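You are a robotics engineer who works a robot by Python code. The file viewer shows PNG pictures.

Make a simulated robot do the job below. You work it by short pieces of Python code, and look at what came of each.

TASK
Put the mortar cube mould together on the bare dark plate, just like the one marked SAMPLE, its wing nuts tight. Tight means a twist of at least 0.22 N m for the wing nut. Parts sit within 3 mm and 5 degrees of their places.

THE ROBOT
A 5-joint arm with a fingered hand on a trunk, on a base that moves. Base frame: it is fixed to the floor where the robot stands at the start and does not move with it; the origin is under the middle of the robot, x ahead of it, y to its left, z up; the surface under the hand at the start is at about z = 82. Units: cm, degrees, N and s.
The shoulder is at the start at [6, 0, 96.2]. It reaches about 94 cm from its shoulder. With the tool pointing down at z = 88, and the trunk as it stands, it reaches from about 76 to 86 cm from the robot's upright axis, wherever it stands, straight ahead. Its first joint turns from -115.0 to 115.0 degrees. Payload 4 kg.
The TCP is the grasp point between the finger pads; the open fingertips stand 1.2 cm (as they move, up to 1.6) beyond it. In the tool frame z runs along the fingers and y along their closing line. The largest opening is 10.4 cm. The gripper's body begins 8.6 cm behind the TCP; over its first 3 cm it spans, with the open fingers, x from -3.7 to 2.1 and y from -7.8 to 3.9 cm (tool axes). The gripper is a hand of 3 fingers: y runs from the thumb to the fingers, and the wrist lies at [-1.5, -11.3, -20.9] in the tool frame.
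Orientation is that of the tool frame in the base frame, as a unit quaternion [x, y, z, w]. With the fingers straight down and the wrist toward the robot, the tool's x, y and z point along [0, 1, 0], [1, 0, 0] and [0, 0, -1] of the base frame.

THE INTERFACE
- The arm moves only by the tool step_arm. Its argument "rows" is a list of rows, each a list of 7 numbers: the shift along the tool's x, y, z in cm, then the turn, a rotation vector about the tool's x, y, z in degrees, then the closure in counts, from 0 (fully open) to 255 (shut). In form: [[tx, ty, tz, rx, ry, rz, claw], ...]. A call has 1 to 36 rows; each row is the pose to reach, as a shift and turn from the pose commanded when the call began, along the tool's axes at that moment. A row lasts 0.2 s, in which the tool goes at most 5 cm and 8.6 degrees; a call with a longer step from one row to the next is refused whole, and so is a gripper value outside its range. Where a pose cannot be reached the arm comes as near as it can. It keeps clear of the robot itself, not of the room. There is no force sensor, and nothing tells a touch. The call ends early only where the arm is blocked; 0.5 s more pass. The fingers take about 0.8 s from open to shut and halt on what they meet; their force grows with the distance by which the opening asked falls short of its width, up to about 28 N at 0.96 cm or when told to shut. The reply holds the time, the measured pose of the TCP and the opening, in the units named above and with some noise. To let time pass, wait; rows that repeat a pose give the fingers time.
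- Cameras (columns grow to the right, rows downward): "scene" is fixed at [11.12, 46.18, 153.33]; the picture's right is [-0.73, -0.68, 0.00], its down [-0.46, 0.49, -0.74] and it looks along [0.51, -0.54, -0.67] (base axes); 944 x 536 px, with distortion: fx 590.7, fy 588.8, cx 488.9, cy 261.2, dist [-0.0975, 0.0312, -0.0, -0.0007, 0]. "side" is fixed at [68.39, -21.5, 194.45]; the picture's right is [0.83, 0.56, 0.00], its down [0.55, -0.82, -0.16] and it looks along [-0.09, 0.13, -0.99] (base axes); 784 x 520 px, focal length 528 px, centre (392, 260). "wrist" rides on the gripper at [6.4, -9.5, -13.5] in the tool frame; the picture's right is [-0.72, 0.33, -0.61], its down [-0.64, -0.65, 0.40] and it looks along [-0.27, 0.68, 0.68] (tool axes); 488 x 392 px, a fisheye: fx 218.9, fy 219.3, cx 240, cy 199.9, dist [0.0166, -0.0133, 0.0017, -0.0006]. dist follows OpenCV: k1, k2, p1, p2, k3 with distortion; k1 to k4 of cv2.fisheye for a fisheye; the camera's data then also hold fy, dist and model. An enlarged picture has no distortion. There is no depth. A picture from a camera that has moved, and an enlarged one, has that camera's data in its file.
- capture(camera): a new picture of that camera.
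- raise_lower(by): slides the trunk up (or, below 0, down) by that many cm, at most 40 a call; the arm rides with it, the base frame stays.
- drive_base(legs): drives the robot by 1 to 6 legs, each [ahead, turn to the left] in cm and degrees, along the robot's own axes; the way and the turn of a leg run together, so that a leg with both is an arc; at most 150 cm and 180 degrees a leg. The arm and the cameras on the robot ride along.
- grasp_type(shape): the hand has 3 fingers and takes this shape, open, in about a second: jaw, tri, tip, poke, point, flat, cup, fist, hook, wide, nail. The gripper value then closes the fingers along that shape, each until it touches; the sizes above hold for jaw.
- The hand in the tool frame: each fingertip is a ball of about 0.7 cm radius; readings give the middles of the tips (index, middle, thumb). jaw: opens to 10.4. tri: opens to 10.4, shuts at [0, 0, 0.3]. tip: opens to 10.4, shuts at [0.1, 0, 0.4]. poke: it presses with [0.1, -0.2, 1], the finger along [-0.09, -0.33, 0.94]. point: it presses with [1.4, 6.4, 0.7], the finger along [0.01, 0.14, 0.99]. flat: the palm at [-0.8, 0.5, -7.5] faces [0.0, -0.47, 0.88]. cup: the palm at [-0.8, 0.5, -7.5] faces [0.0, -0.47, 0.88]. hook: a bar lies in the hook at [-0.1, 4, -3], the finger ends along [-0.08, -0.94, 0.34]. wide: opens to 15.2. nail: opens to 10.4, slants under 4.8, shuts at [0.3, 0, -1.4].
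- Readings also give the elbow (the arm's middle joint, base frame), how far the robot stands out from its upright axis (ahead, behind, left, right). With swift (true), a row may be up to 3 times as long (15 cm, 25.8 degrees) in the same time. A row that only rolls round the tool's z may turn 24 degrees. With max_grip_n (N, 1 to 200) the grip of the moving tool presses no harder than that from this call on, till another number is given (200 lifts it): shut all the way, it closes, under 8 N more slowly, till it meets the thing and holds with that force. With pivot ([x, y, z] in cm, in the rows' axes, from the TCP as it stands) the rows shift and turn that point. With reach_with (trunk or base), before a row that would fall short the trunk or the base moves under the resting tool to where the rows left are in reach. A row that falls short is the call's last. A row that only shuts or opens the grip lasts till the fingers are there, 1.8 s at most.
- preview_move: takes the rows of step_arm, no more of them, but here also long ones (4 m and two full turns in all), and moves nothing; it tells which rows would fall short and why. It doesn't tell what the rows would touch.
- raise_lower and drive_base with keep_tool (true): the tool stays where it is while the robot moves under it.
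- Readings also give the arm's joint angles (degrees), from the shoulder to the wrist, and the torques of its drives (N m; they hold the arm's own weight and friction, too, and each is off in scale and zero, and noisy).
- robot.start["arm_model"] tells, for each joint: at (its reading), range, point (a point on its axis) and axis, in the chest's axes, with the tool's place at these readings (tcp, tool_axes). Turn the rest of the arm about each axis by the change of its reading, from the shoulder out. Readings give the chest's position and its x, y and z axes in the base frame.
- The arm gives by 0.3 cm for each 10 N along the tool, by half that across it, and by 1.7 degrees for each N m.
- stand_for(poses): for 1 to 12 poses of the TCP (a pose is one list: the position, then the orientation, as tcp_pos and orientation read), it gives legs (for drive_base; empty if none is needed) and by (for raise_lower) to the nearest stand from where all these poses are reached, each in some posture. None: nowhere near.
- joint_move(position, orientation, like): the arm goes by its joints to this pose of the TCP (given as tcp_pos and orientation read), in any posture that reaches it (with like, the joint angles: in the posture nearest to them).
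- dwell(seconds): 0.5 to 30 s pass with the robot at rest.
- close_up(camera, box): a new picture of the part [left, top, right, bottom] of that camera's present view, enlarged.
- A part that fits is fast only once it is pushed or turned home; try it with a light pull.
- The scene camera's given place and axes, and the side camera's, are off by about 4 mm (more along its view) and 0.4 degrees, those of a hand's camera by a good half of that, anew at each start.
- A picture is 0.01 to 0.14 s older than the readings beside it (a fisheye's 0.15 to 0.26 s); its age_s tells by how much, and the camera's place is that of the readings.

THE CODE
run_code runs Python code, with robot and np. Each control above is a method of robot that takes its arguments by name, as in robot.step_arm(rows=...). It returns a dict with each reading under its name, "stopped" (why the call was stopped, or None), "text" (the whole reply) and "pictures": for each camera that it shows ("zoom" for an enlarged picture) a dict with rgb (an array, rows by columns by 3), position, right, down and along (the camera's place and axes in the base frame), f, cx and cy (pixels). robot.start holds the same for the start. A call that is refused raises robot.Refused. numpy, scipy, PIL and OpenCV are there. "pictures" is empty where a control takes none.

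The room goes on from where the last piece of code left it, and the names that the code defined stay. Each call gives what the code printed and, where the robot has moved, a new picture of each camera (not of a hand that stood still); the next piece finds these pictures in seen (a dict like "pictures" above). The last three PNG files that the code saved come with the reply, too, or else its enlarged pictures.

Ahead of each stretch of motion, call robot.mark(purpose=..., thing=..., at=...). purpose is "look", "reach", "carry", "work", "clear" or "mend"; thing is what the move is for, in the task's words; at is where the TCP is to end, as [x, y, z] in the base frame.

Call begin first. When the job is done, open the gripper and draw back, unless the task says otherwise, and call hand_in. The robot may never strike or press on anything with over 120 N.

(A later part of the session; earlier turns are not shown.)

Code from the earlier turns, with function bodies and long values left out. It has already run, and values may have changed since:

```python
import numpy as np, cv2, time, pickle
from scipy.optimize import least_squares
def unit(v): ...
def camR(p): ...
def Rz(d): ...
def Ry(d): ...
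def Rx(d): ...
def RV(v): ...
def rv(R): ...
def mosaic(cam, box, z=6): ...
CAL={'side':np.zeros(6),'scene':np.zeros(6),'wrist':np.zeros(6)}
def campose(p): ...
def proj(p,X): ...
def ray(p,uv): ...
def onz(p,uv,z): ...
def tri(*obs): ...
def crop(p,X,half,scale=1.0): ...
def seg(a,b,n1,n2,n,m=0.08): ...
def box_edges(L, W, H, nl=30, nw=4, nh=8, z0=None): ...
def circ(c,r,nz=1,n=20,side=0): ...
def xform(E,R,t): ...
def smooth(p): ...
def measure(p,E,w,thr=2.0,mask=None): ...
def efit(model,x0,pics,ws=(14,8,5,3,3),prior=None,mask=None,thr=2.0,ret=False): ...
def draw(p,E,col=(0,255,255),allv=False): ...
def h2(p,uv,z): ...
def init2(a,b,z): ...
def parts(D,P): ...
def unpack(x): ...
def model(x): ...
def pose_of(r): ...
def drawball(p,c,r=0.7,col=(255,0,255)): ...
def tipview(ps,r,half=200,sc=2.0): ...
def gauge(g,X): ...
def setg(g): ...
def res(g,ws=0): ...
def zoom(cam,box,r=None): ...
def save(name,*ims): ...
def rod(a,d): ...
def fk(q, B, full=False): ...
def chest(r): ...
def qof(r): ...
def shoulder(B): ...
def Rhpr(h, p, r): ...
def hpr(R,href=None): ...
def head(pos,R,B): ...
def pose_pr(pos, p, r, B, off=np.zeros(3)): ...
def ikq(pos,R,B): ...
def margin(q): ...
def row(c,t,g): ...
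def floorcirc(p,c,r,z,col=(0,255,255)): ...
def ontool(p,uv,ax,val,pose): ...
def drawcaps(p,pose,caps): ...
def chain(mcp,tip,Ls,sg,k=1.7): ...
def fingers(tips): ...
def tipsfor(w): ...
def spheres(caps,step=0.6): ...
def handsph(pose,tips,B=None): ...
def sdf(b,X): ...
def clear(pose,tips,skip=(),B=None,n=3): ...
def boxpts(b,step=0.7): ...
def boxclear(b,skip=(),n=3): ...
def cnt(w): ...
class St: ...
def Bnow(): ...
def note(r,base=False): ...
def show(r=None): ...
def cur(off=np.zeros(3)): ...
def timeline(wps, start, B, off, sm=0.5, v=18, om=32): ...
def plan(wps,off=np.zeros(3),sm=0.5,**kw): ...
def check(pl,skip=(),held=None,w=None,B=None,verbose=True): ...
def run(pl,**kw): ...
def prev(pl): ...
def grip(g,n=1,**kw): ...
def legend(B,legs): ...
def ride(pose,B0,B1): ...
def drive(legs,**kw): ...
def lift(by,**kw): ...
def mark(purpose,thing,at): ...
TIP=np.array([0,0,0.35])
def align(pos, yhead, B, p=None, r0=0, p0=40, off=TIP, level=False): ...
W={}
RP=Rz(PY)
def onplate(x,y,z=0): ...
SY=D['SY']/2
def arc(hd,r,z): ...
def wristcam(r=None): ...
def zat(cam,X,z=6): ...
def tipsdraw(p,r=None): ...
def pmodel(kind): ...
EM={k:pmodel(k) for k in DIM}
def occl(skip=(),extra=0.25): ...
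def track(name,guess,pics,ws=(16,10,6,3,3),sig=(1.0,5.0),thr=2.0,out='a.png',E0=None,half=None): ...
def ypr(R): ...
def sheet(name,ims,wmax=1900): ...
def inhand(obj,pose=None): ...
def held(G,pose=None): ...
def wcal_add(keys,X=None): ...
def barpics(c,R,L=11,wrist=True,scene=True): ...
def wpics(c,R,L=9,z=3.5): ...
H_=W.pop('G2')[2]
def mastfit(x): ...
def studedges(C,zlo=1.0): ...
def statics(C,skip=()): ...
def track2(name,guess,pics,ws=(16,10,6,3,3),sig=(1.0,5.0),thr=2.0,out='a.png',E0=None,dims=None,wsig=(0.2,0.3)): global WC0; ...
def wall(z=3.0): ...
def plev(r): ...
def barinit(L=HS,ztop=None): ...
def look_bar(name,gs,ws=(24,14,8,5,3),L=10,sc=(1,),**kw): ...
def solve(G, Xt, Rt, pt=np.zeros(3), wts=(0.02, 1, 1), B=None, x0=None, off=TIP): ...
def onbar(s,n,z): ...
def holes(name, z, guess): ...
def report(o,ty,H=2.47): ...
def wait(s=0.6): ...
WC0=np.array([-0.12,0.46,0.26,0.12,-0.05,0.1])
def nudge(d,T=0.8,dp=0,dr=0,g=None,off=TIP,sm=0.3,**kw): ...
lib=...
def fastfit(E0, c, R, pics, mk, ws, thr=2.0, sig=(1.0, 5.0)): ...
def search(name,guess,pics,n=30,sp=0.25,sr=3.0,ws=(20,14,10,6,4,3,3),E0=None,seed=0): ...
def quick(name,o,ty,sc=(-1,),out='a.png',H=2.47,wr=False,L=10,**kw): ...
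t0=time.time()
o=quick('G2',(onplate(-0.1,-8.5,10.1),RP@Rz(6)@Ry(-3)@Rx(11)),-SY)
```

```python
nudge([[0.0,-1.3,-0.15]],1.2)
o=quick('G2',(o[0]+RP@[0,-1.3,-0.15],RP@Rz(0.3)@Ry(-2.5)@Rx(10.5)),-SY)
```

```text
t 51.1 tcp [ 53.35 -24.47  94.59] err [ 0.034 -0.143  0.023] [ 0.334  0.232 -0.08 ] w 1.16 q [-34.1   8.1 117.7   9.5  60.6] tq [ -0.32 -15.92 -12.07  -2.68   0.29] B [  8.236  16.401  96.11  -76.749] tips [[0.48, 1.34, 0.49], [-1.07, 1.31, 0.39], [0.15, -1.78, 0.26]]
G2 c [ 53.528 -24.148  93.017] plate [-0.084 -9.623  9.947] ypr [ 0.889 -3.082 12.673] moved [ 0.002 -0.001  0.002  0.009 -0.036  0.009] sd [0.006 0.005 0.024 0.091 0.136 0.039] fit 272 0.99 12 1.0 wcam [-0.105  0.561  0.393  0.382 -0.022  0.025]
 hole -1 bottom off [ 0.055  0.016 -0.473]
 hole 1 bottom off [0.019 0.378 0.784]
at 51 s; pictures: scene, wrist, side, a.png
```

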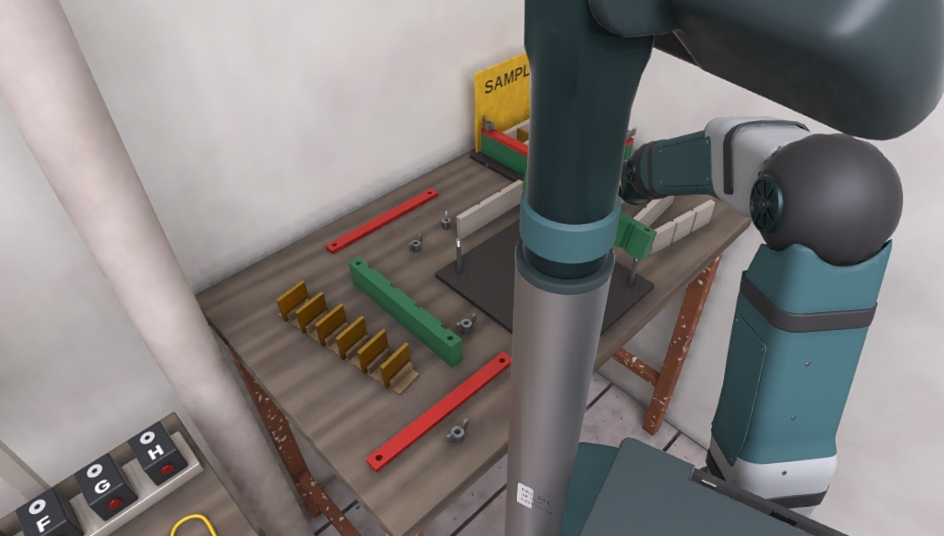

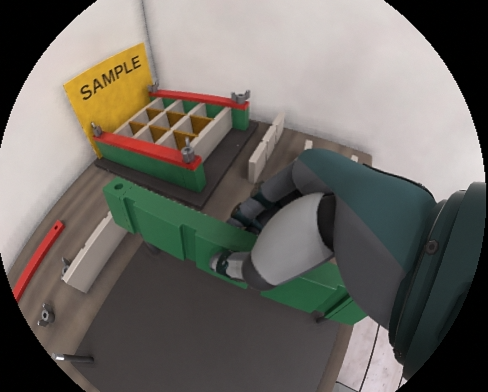

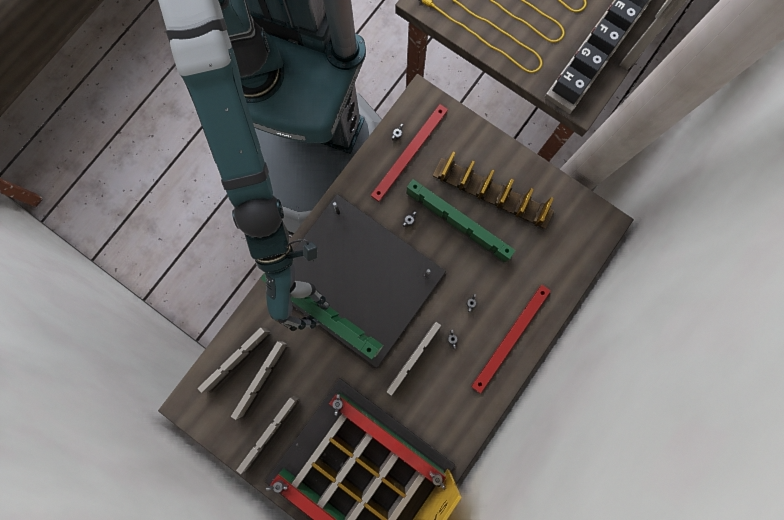

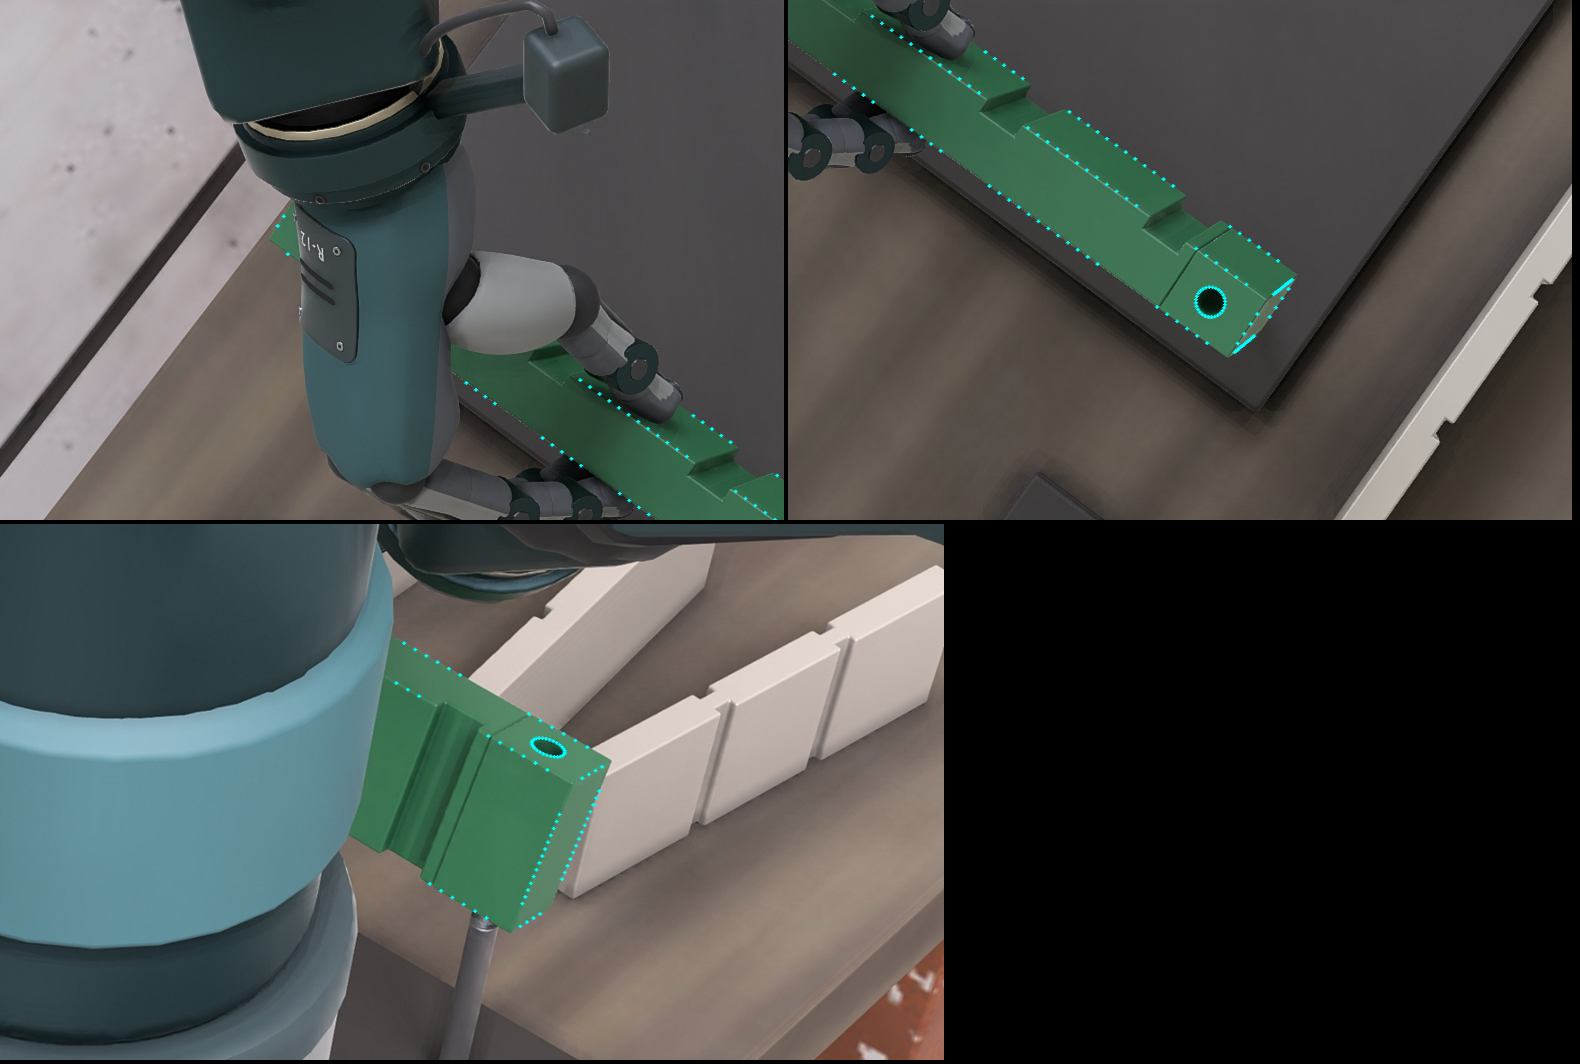

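```python
nudge([[0.0,-0.14,-0.32]],0.6)
o=quick('G2',(o[0]+RP@[0,-0.14,-0.32],RP@Rz(0.1)@Ry(-1.6)@Rx(12.5)),-SY,n=14)
```

```text
t 52.8 tcp [ 53.42 -24.54  94.21] err [ 0.11  -0.073 -0.037] [ 0.372  0.348 -0.069] w 1.12 q [-34.    8.4 117.9   8.9  60.5] tq [  0.35 -16.54 -11.07  -2.3    0.22] B [  8.236  16.4    96.11  -76.749] tips [[0.48, 1.34, 0.49], [-1.12, 1.2, 0.44], [0.15, -1.78, 0.26]]
G2 c [ 53.488 -24.237  92.657] plate [-0.121 -9.715  9.587] ypr [ 0.232 -2.05  12.34 ] moved [ 0.001 -0.001  0.002 -0.002 -0.018  0.006] sd [0.006 0.005 0.024 0.09  0.132 0.038] fit 273 0.99 12 1.0 wcam [-0.105  0.561  0.393  0.382 -0.022  0.025]
 hole -1 bottom off [-0.029  0.043 -0.627]
 hole 1 bottom off [-0.044  0.137  0.209]
at 53 s; pictures: scene, wrist, side, a.png
```

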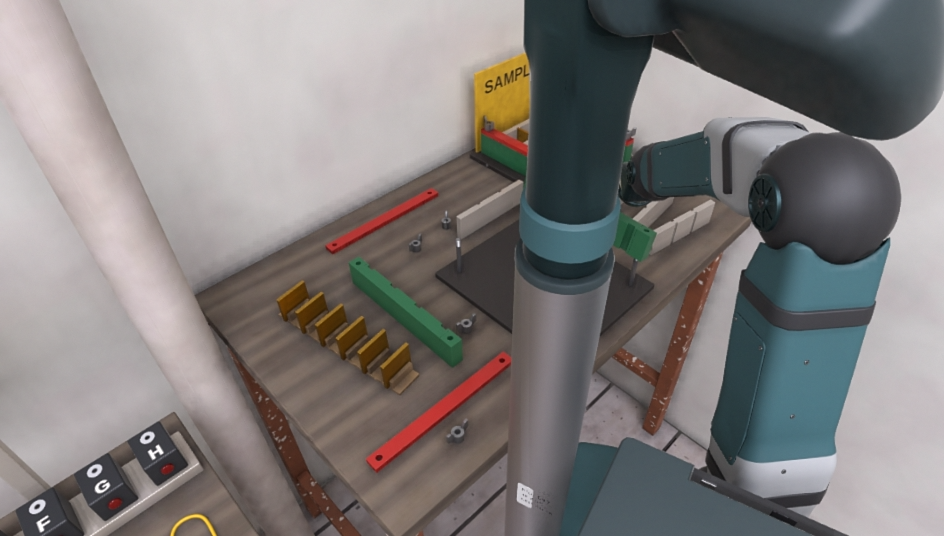

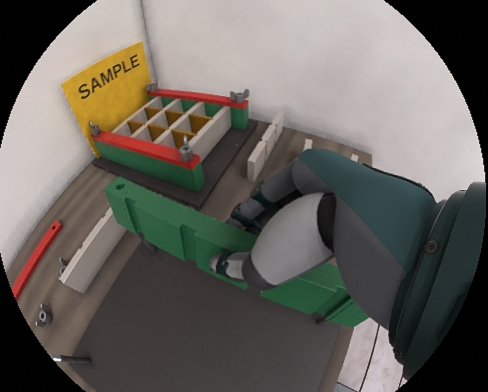

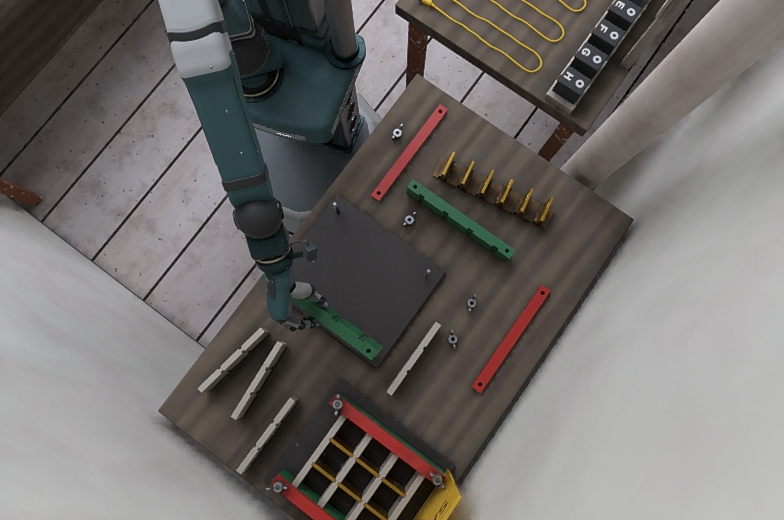

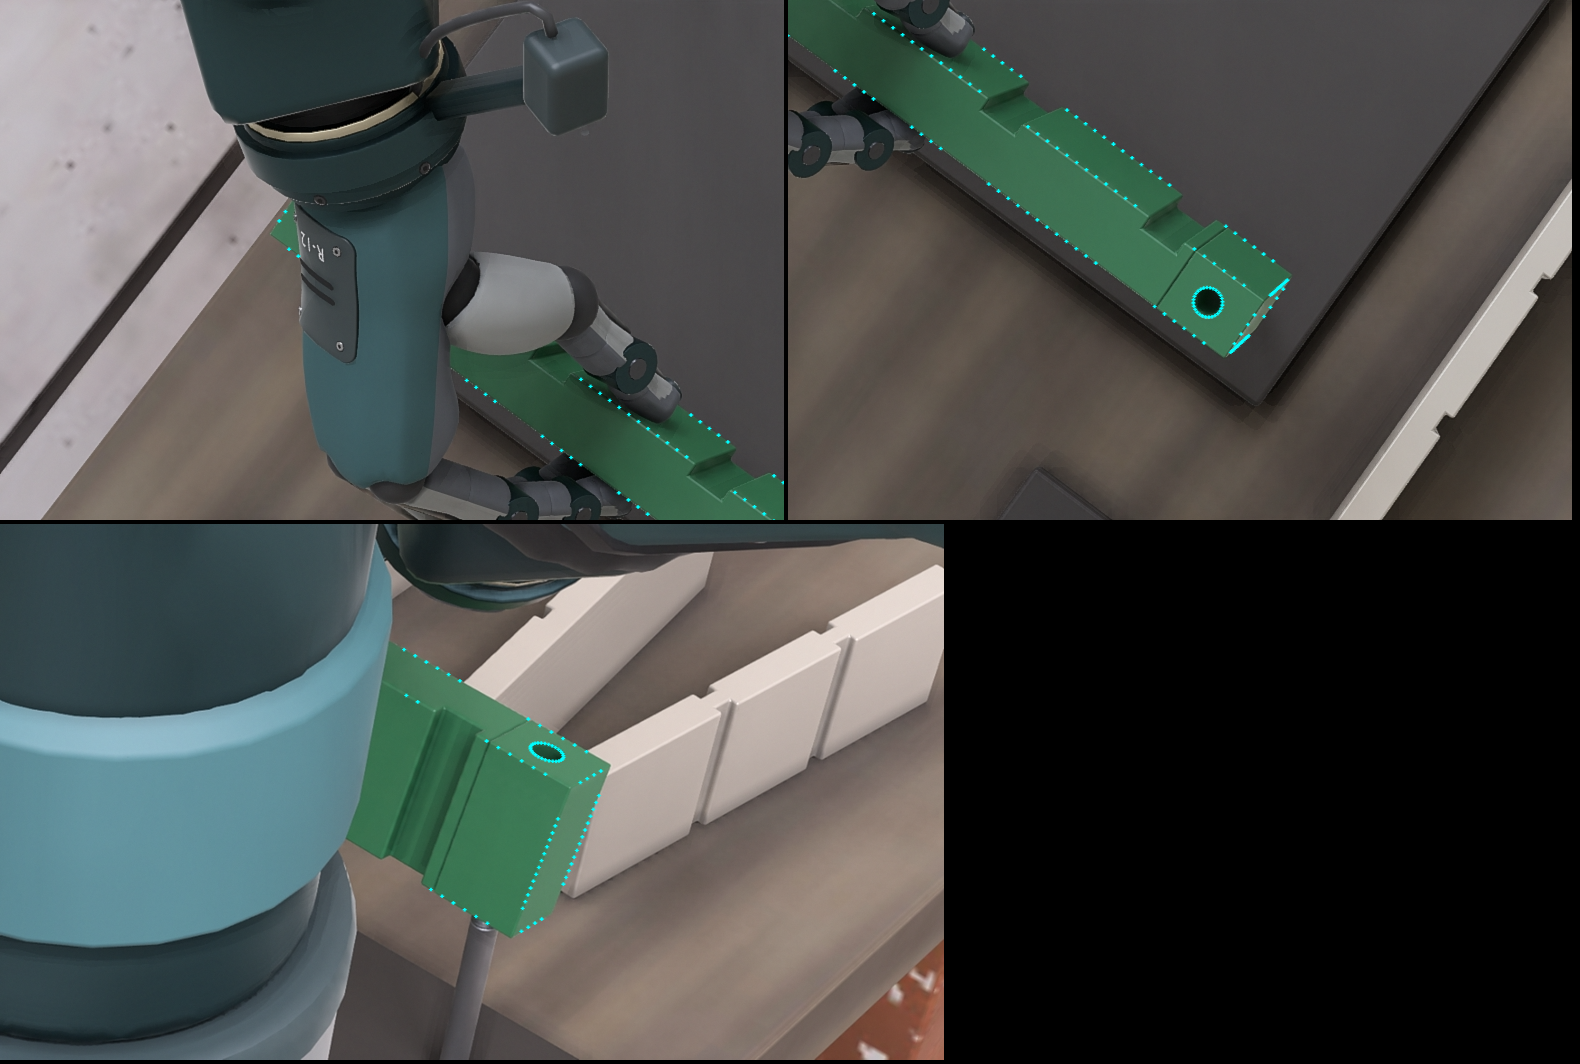

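```python
nudge([[0.03,-0.03,-0.45]],0.6)
o=quick('G2',(o[0]+RP@[0,0,-0.42],RP@Rz(0.0)@Ry(-0.3)@Rx(12)),-SY,n=14)
```

```text
t 53.9 tcp [ 53.34 -24.51  93.69] err [ 0.001 -0.012 -0.107] [ 0.372  0.348 -0.066] w 1.11 q [-34.1   9.  118.    8.3  60.6] tq [  0.99 -15.28 -10.97  -2.27   0.19] B [  8.237  16.4    96.11  -76.749] tips [[0.48, 1.34, 0.49], [-0.99, 1.2, 0.29], [-0.05, -1.77, 0.37]]
G2 c [ 53.562 -24.25   92.216] plate [-0.047 -9.724  9.146] ypr [-0.041 -0.433 11.683] moved [ 0.001 -0.001  0.002 -0.009 -0.017  0.002] sd [0.007 0.005 0.029 0.089 0.162 0.037] fit 257 0.99 12 1.0 wcam [-0.105  0.561  0.393  0.382 -0.022  0.025]
 hole -1 bottom off [-0.028  0.061 -0.746]
 hole 1 bottom off [-0.028  0.044 -0.57 ]
at 54 s; pictures: scene, wrist, side, a.png
```

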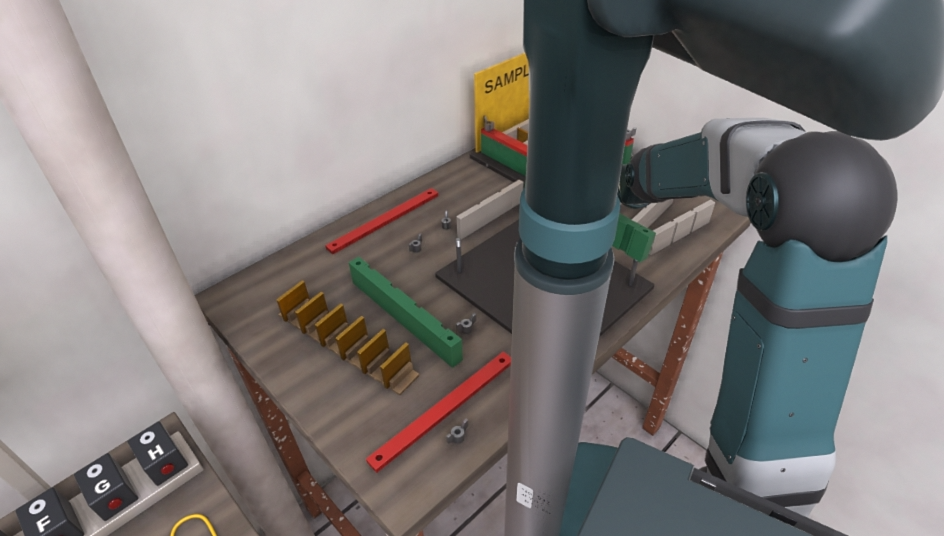

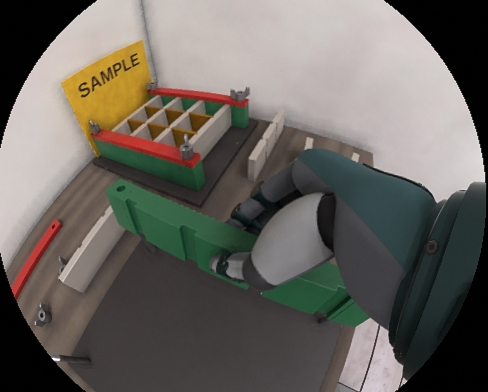

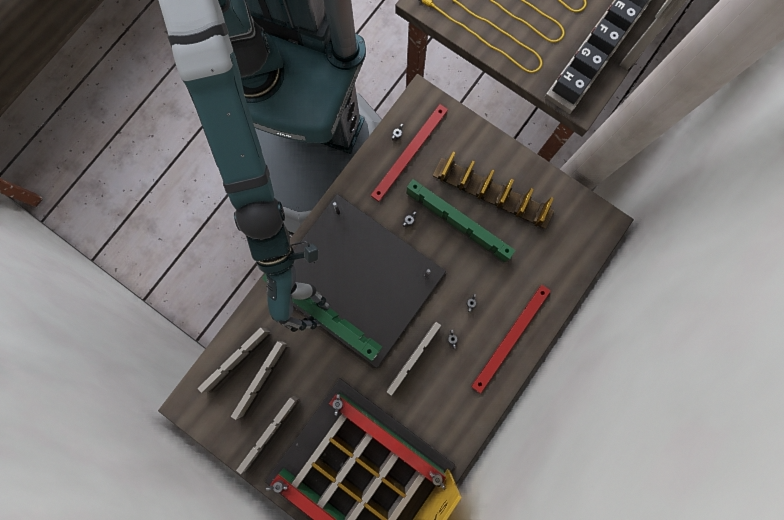

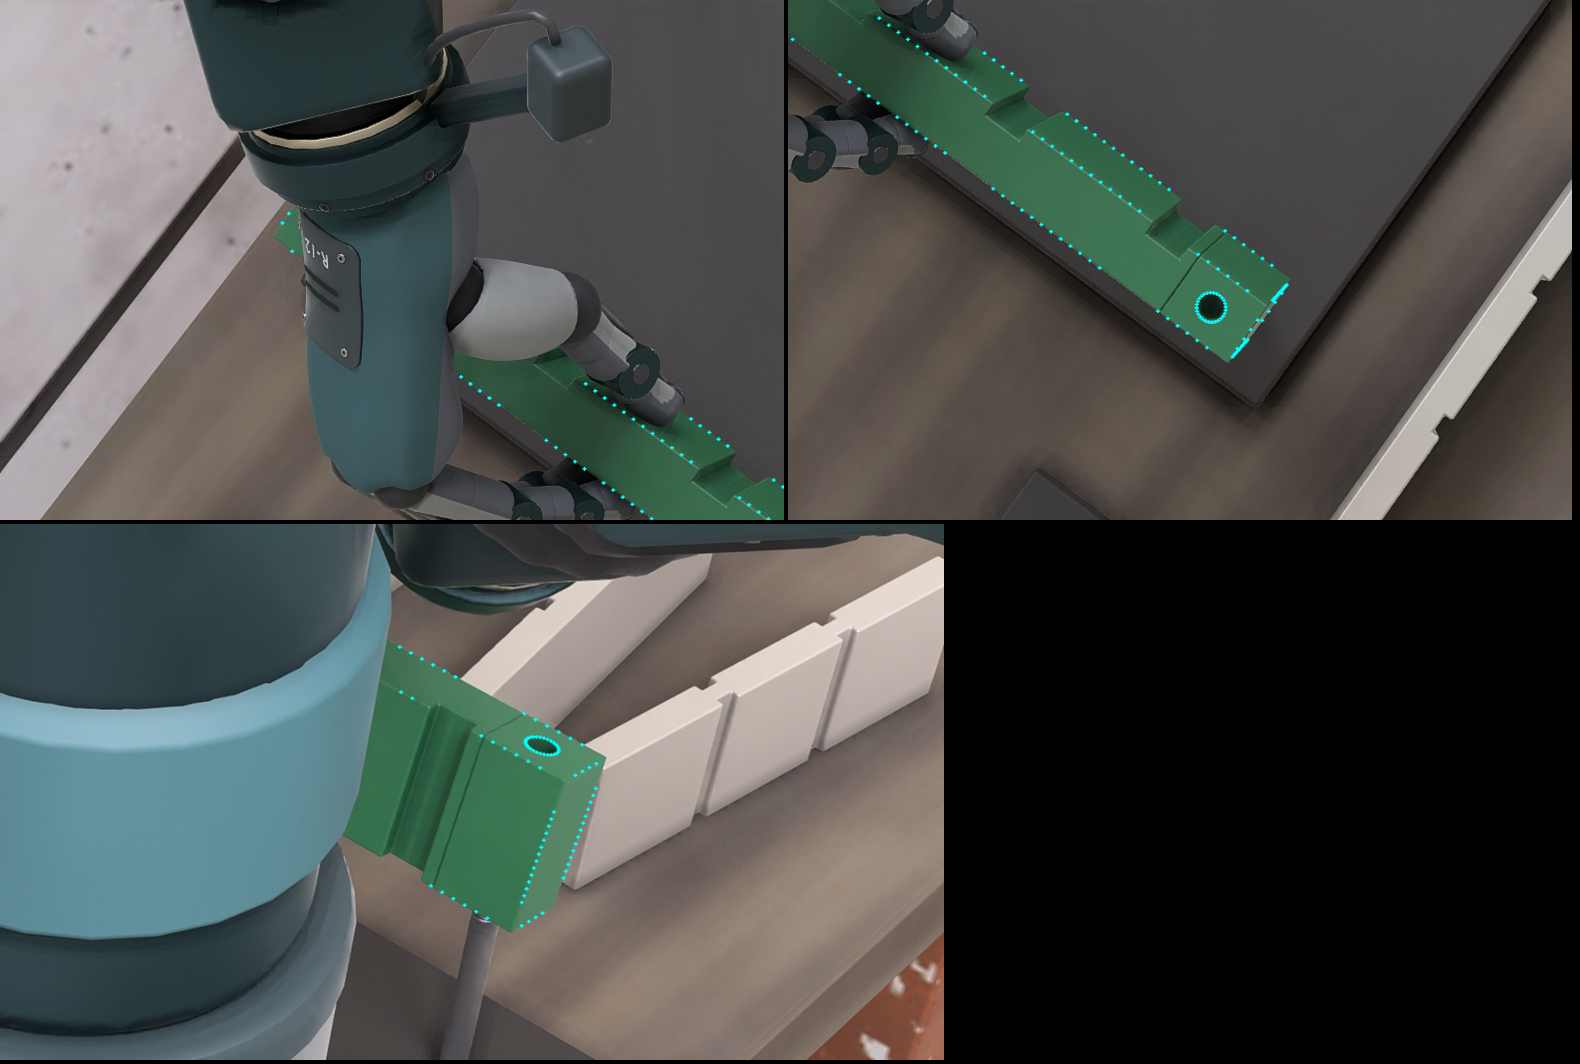

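```python
G=inhand(o); c=cur(TIP)
w,e,t=solve(G,o[0],RP@Rx(4),wts=(1,1,0.02)); print(np.array(w)-c,e)
dp,dr=w[3]-c[3],w[4]-c[4]
nudge([[0,0.62,-0.35],[0,0.68,-1.2],[0,0.68,-3.4]],[0.9,0.6,0.9],dp=[dp*0.8,dp,dp],dr=[dr*0.8,dr,dr])
o=quick('G2',(onplate(0,-SY,9.15-3.4),RP@Rx(1)),-SY,n=10)
```

```text
[ 0.01   0.177  0.015  5.207 -7.677] [ 0.001 -0.001  5.451]
t 57.6 tcp [ 53.46 -23.93  90.33] err [ 0.089 -0.127 -0.072] [-0.154 -0.008  0.005] w 1.2 q [-34.7  11.4 124.1  -5.9  52.9] tq [ -0.73 -15.63 -10.25  -2.19   0.29] B [  8.238  16.399  96.11  -76.749] tips [[0.48, 1.34, 0.49], [-1.13, 1.07, 0.32], [0.35, -1.73, 0.34]]
G2 c [ 53.566 -23.791  89.397] plate [-0.061 -9.265  6.327] ypr [ 0.222 -0.567  1.068] moved [ 0.003 -0.002 -0.002  0.033 -0.029  0.022] sd [0.01  0.013 0.038 0.305 0.196 0.048] fit 210 0.92 12 1.0 wcam [-0.105  0.561  0.393  0.382 -0.022  0.025]
 hole -1 bottom off [-0.036  0.012 -3.643]
 hole 1 bottom off [-0.038  0.103 -3.412]
at 58 s; pictures: scene, wrist, side, a.png
```

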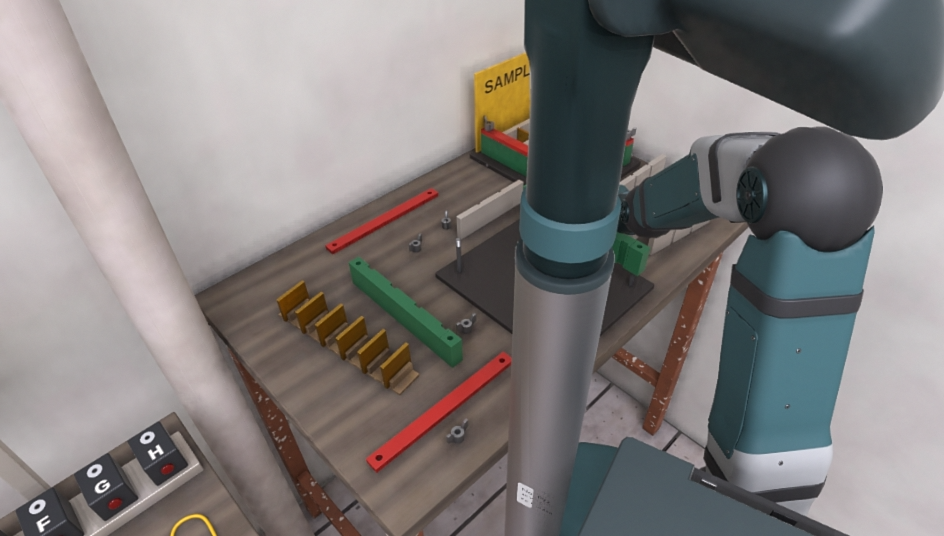

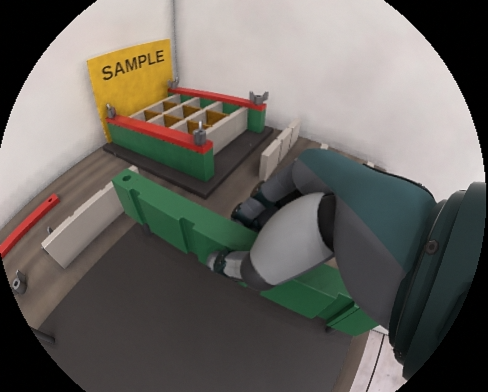

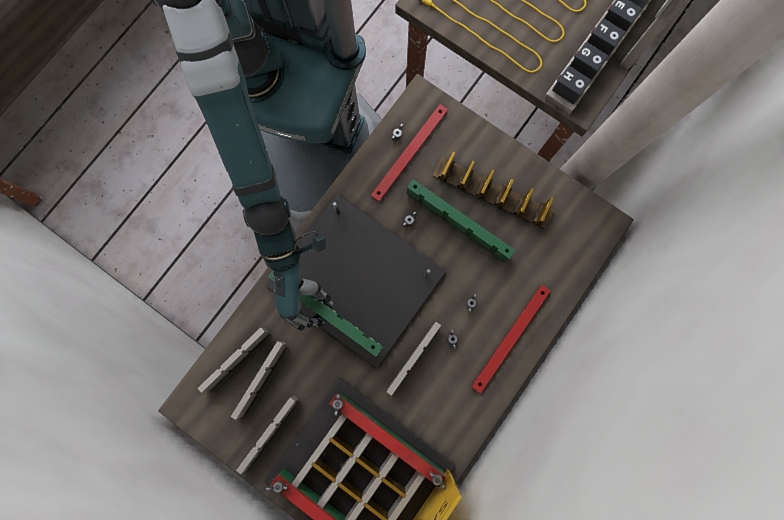

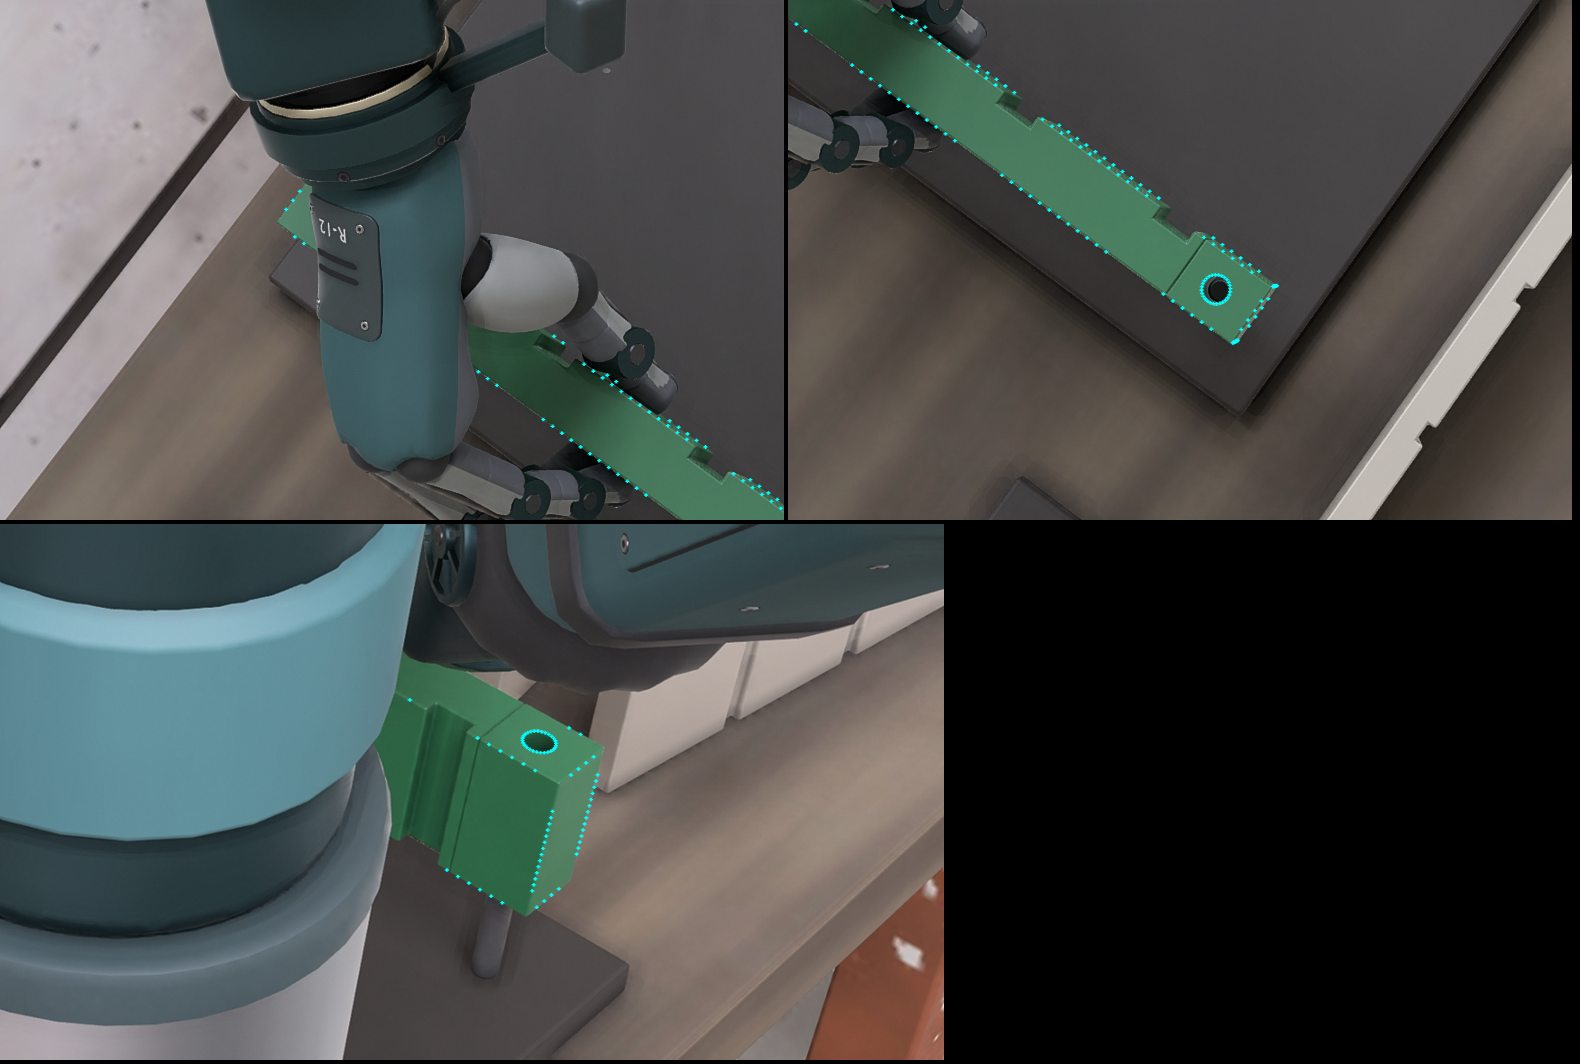

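```python
c=cur(TIP)
pl=plan([list(c[:3]+[0,0.03,-3.65])+[c[3]-3,c[4]+2,None,0.2]],off=TIP); check(pl,w=2.0); run(pl,max_grip_n=10)
o=quick('G2',(onplate(0,-SY,2.6),RP),-SY,n=10)
```

```text
rows 8 joint margin 23.2 q_end [-34.762  15.74  123.609  -6.667  54.9  ] hand [(1.86, 'plate', 7), (3.08, 'sNR', 7), (3.08, 'table', 7), (4.87, 'WB', 7)] held []
t 59.4 tcp [ 53.4  -23.93  86.75] err [ 0.024 -0.146 -0.004] [-0.063  0.138  0.174] w 1.21 q [-34.8  15.6 123.7  -6.7  54.7] tq [ -1.46 -15.89  -8.57  -1.75   0.22] B [  8.245  16.394  96.117 -76.749] tips [[0.6, 1.44, 0.47], [-1.08, 1.24, 0.34], [0.31, -1.87, 0.45]]
G2 c [ 53.672 -23.727  85.774] plate [ 0.043 -9.197  2.704] ypr [ 0.182 -0.334  0.281] moved [-0.004  0.001  0.015 -0.012 -0.033 -0.036] sd [0.012 0.014 0.055 0.281 0.255 0.071] fit 184 0.8 12 1.0 wcam [-0.105  0.561  0.393  0.382 -0.022  0.025]
 hole -1 bottom off [ 0.057  0.055 -7.219]
 hole 1 bottom off [ 0.057  0.129 -7.083]
at 59 s; pictures: scene, wrist, side, a.png
```

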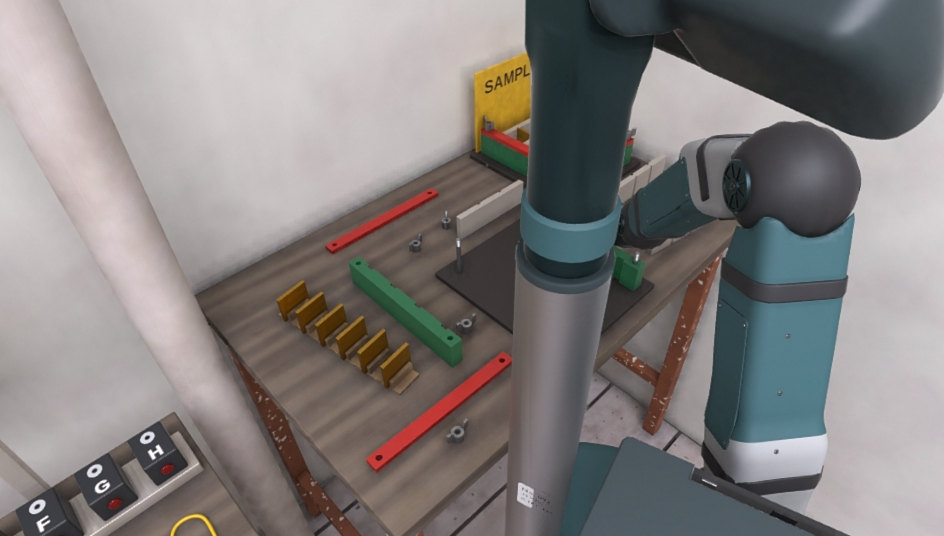

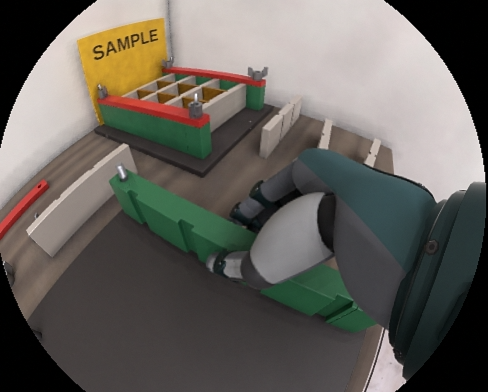

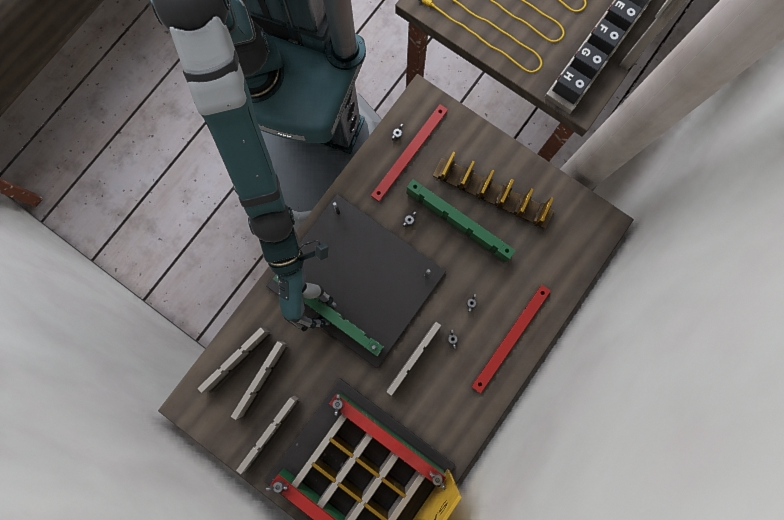

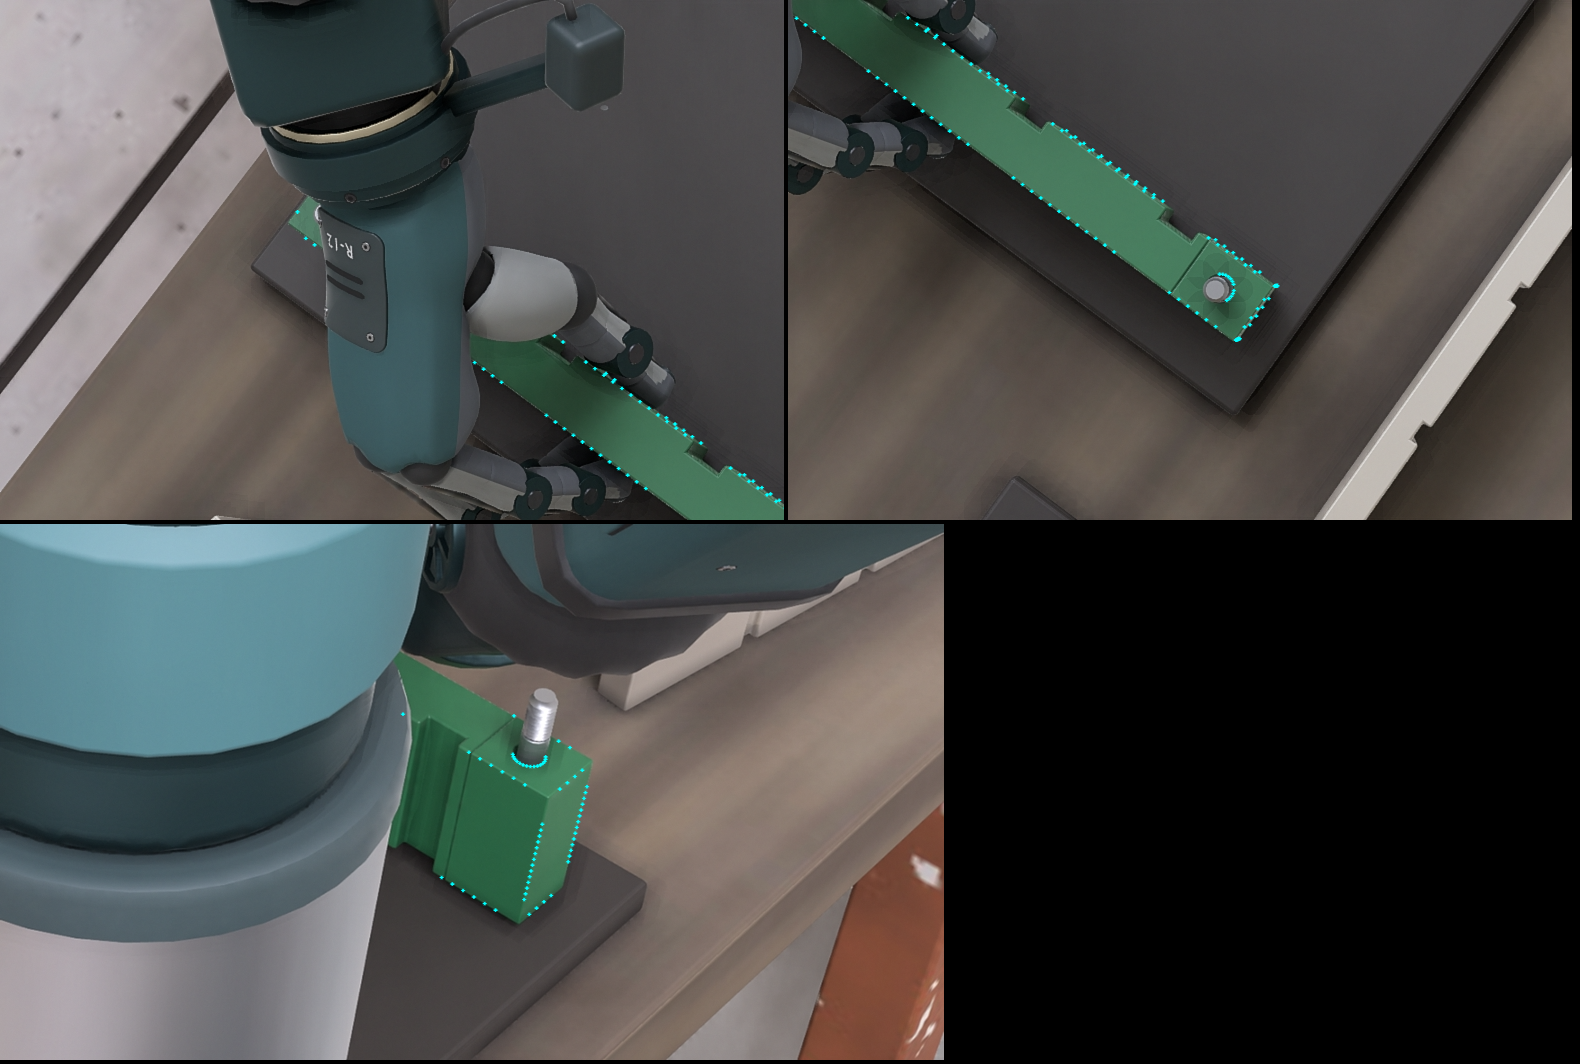

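```python
c=cur(TIP); W['G2']=(onplate(0,-SY,2.47),RP,H_)
run(plan([list(c[:3]+[0,0.05,-0.28])+[None,None,None,-0.3]],off=TIP,sm=0.3))
c=cur(TIP); mark('clear','green end wall (far one)',c[:3]+[0,3,14])
pl=plan([[None]*5+[cnt(4.2),-0.5],list(c[:3]+[0,0,5])+[None,None,None,0.6],list(c[:3]+[2,4,14])+[50,64,None]],off=TIP); check(pl[3:],w=4.2); run(pl,max_grip_n=20)
o=quick('G2',W['G2'],-SY,n=6,wr=True); W['G2']=(o[0],o[1],H_)
lib = r'''
LEGS=np.array([[28,47],[28,51],[41.5,27],[41.5,31],[37.7,-55]])
def basepath(B,legs,n=12):
    out=[]; b=np.array(B,float)
    for s,t in legs:
        out+=[legend(b,[[s*k/n,t*k/n]]) for k in range(1,n+1)]; b=out[-1]
    return np.array(out)
def baseclear(Bs): return np.minimum(np.linalg.norm(Bs[:,None,:2]-LEGS,axis=2).min(1),Bs[:,1]+60.3+2.5)
def planbase(B,cost,x0,marg=34.3):
    def f(x):
        legs=x.reshape(-1,2); Bs=basepath(B,legs)
        return np.r_[cost(Bs[-1]),20*np.maximum(0,marg-baseclear(Bs)),0.01*legs[:,0],0.012*legs[:,1]]
    x=least_squares(f,np.array(x0,float).ravel()).x.reshape(-1,2); Bs=basepath(B,x)
    print('legs',np.round(x,1).tolist(),'end',Bs[-1],'shoulder',shoulder(Bs[-1]),'clear',baseclear(Bs).min()); return np.round(x,2).tolist()
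'''
open('lib9.py','w').write(lib); exec(lib)
legs=planbase(Bnow(),lambda b:np.r_[shoulder(b)[:2]-[-2.5,54.5],0.1*(b[3]+55)],[[-5,25],[-40,-40],[0,35]])
```

```text
t 60.2 tcp [ 53.41 -23.89  86.52] err [ 0.034 -0.156  0.046] [-0.207  0.126  0.208] w 1.37 q [-34.8  15.9 124.   -7.4  54.7] tq [ -1.9  -15.06  -7.13  -1.13   0.17] B [  8.251  16.39   96.123 -76.749] tips [[0.6, 1.44, 0.47], [-1.08, 1.24, 0.34], [0.37, -1.84, 0.34]]
rows 8 joint margin 18.7 q_end [-39.217   0.679 118.97   10.356  64.   ] hand [(0.76, 'G2', 0), (2.1, 'plate', 0), (3.32, 'table', 0), (3.33, 'sNR', 0), (6.41, 'WB', 2)] held []
t 64.1 tcp [ 55.34 -19.71 100.3 ] err [-0.005  0.034 -0.146] [0.172 0.296 0.135] w 4.12 q [-39.3   0.7 119.1  10.4  63.9] tq [  0.74 -10.7   -8.46  -0.88   0.01] B [  8.252  16.388  96.125 -76.749] tips [[0.6, 2.83, 0.35], [-1.07, 2.59, 0.39], [0.04, -2.89, 0.31]]
G2 c [ 53.66  -23.737  85.502] plate [ 0.03  -9.207  2.432] ypr [-0.029 -0.005 -0.003] moved [-0.022  0.015  0.14  -0.058 -0.459 -0.128] sd [0.009 0.011 0.019 0.145 0.085 0.048] fit 387 0.9 578 0.96 wcam [ 0.055  0.415  0.233  0.154 -0.009  0.103]
 hole -1 bottom off [ 0.03   0.075 -7.424]
 hole 1 bottom off [ 0.03   0.063 -7.421]
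legs [[4.5, 31.7], [-58.4, -52.6], [6.8, 42.9]] end [ -6.022  59.386  96.125 -54.663] shoulder [-2.56  54.486 96.135] clear 34.29978797479475
at 64 s; pictures: scene, wrist, side, a.png
```

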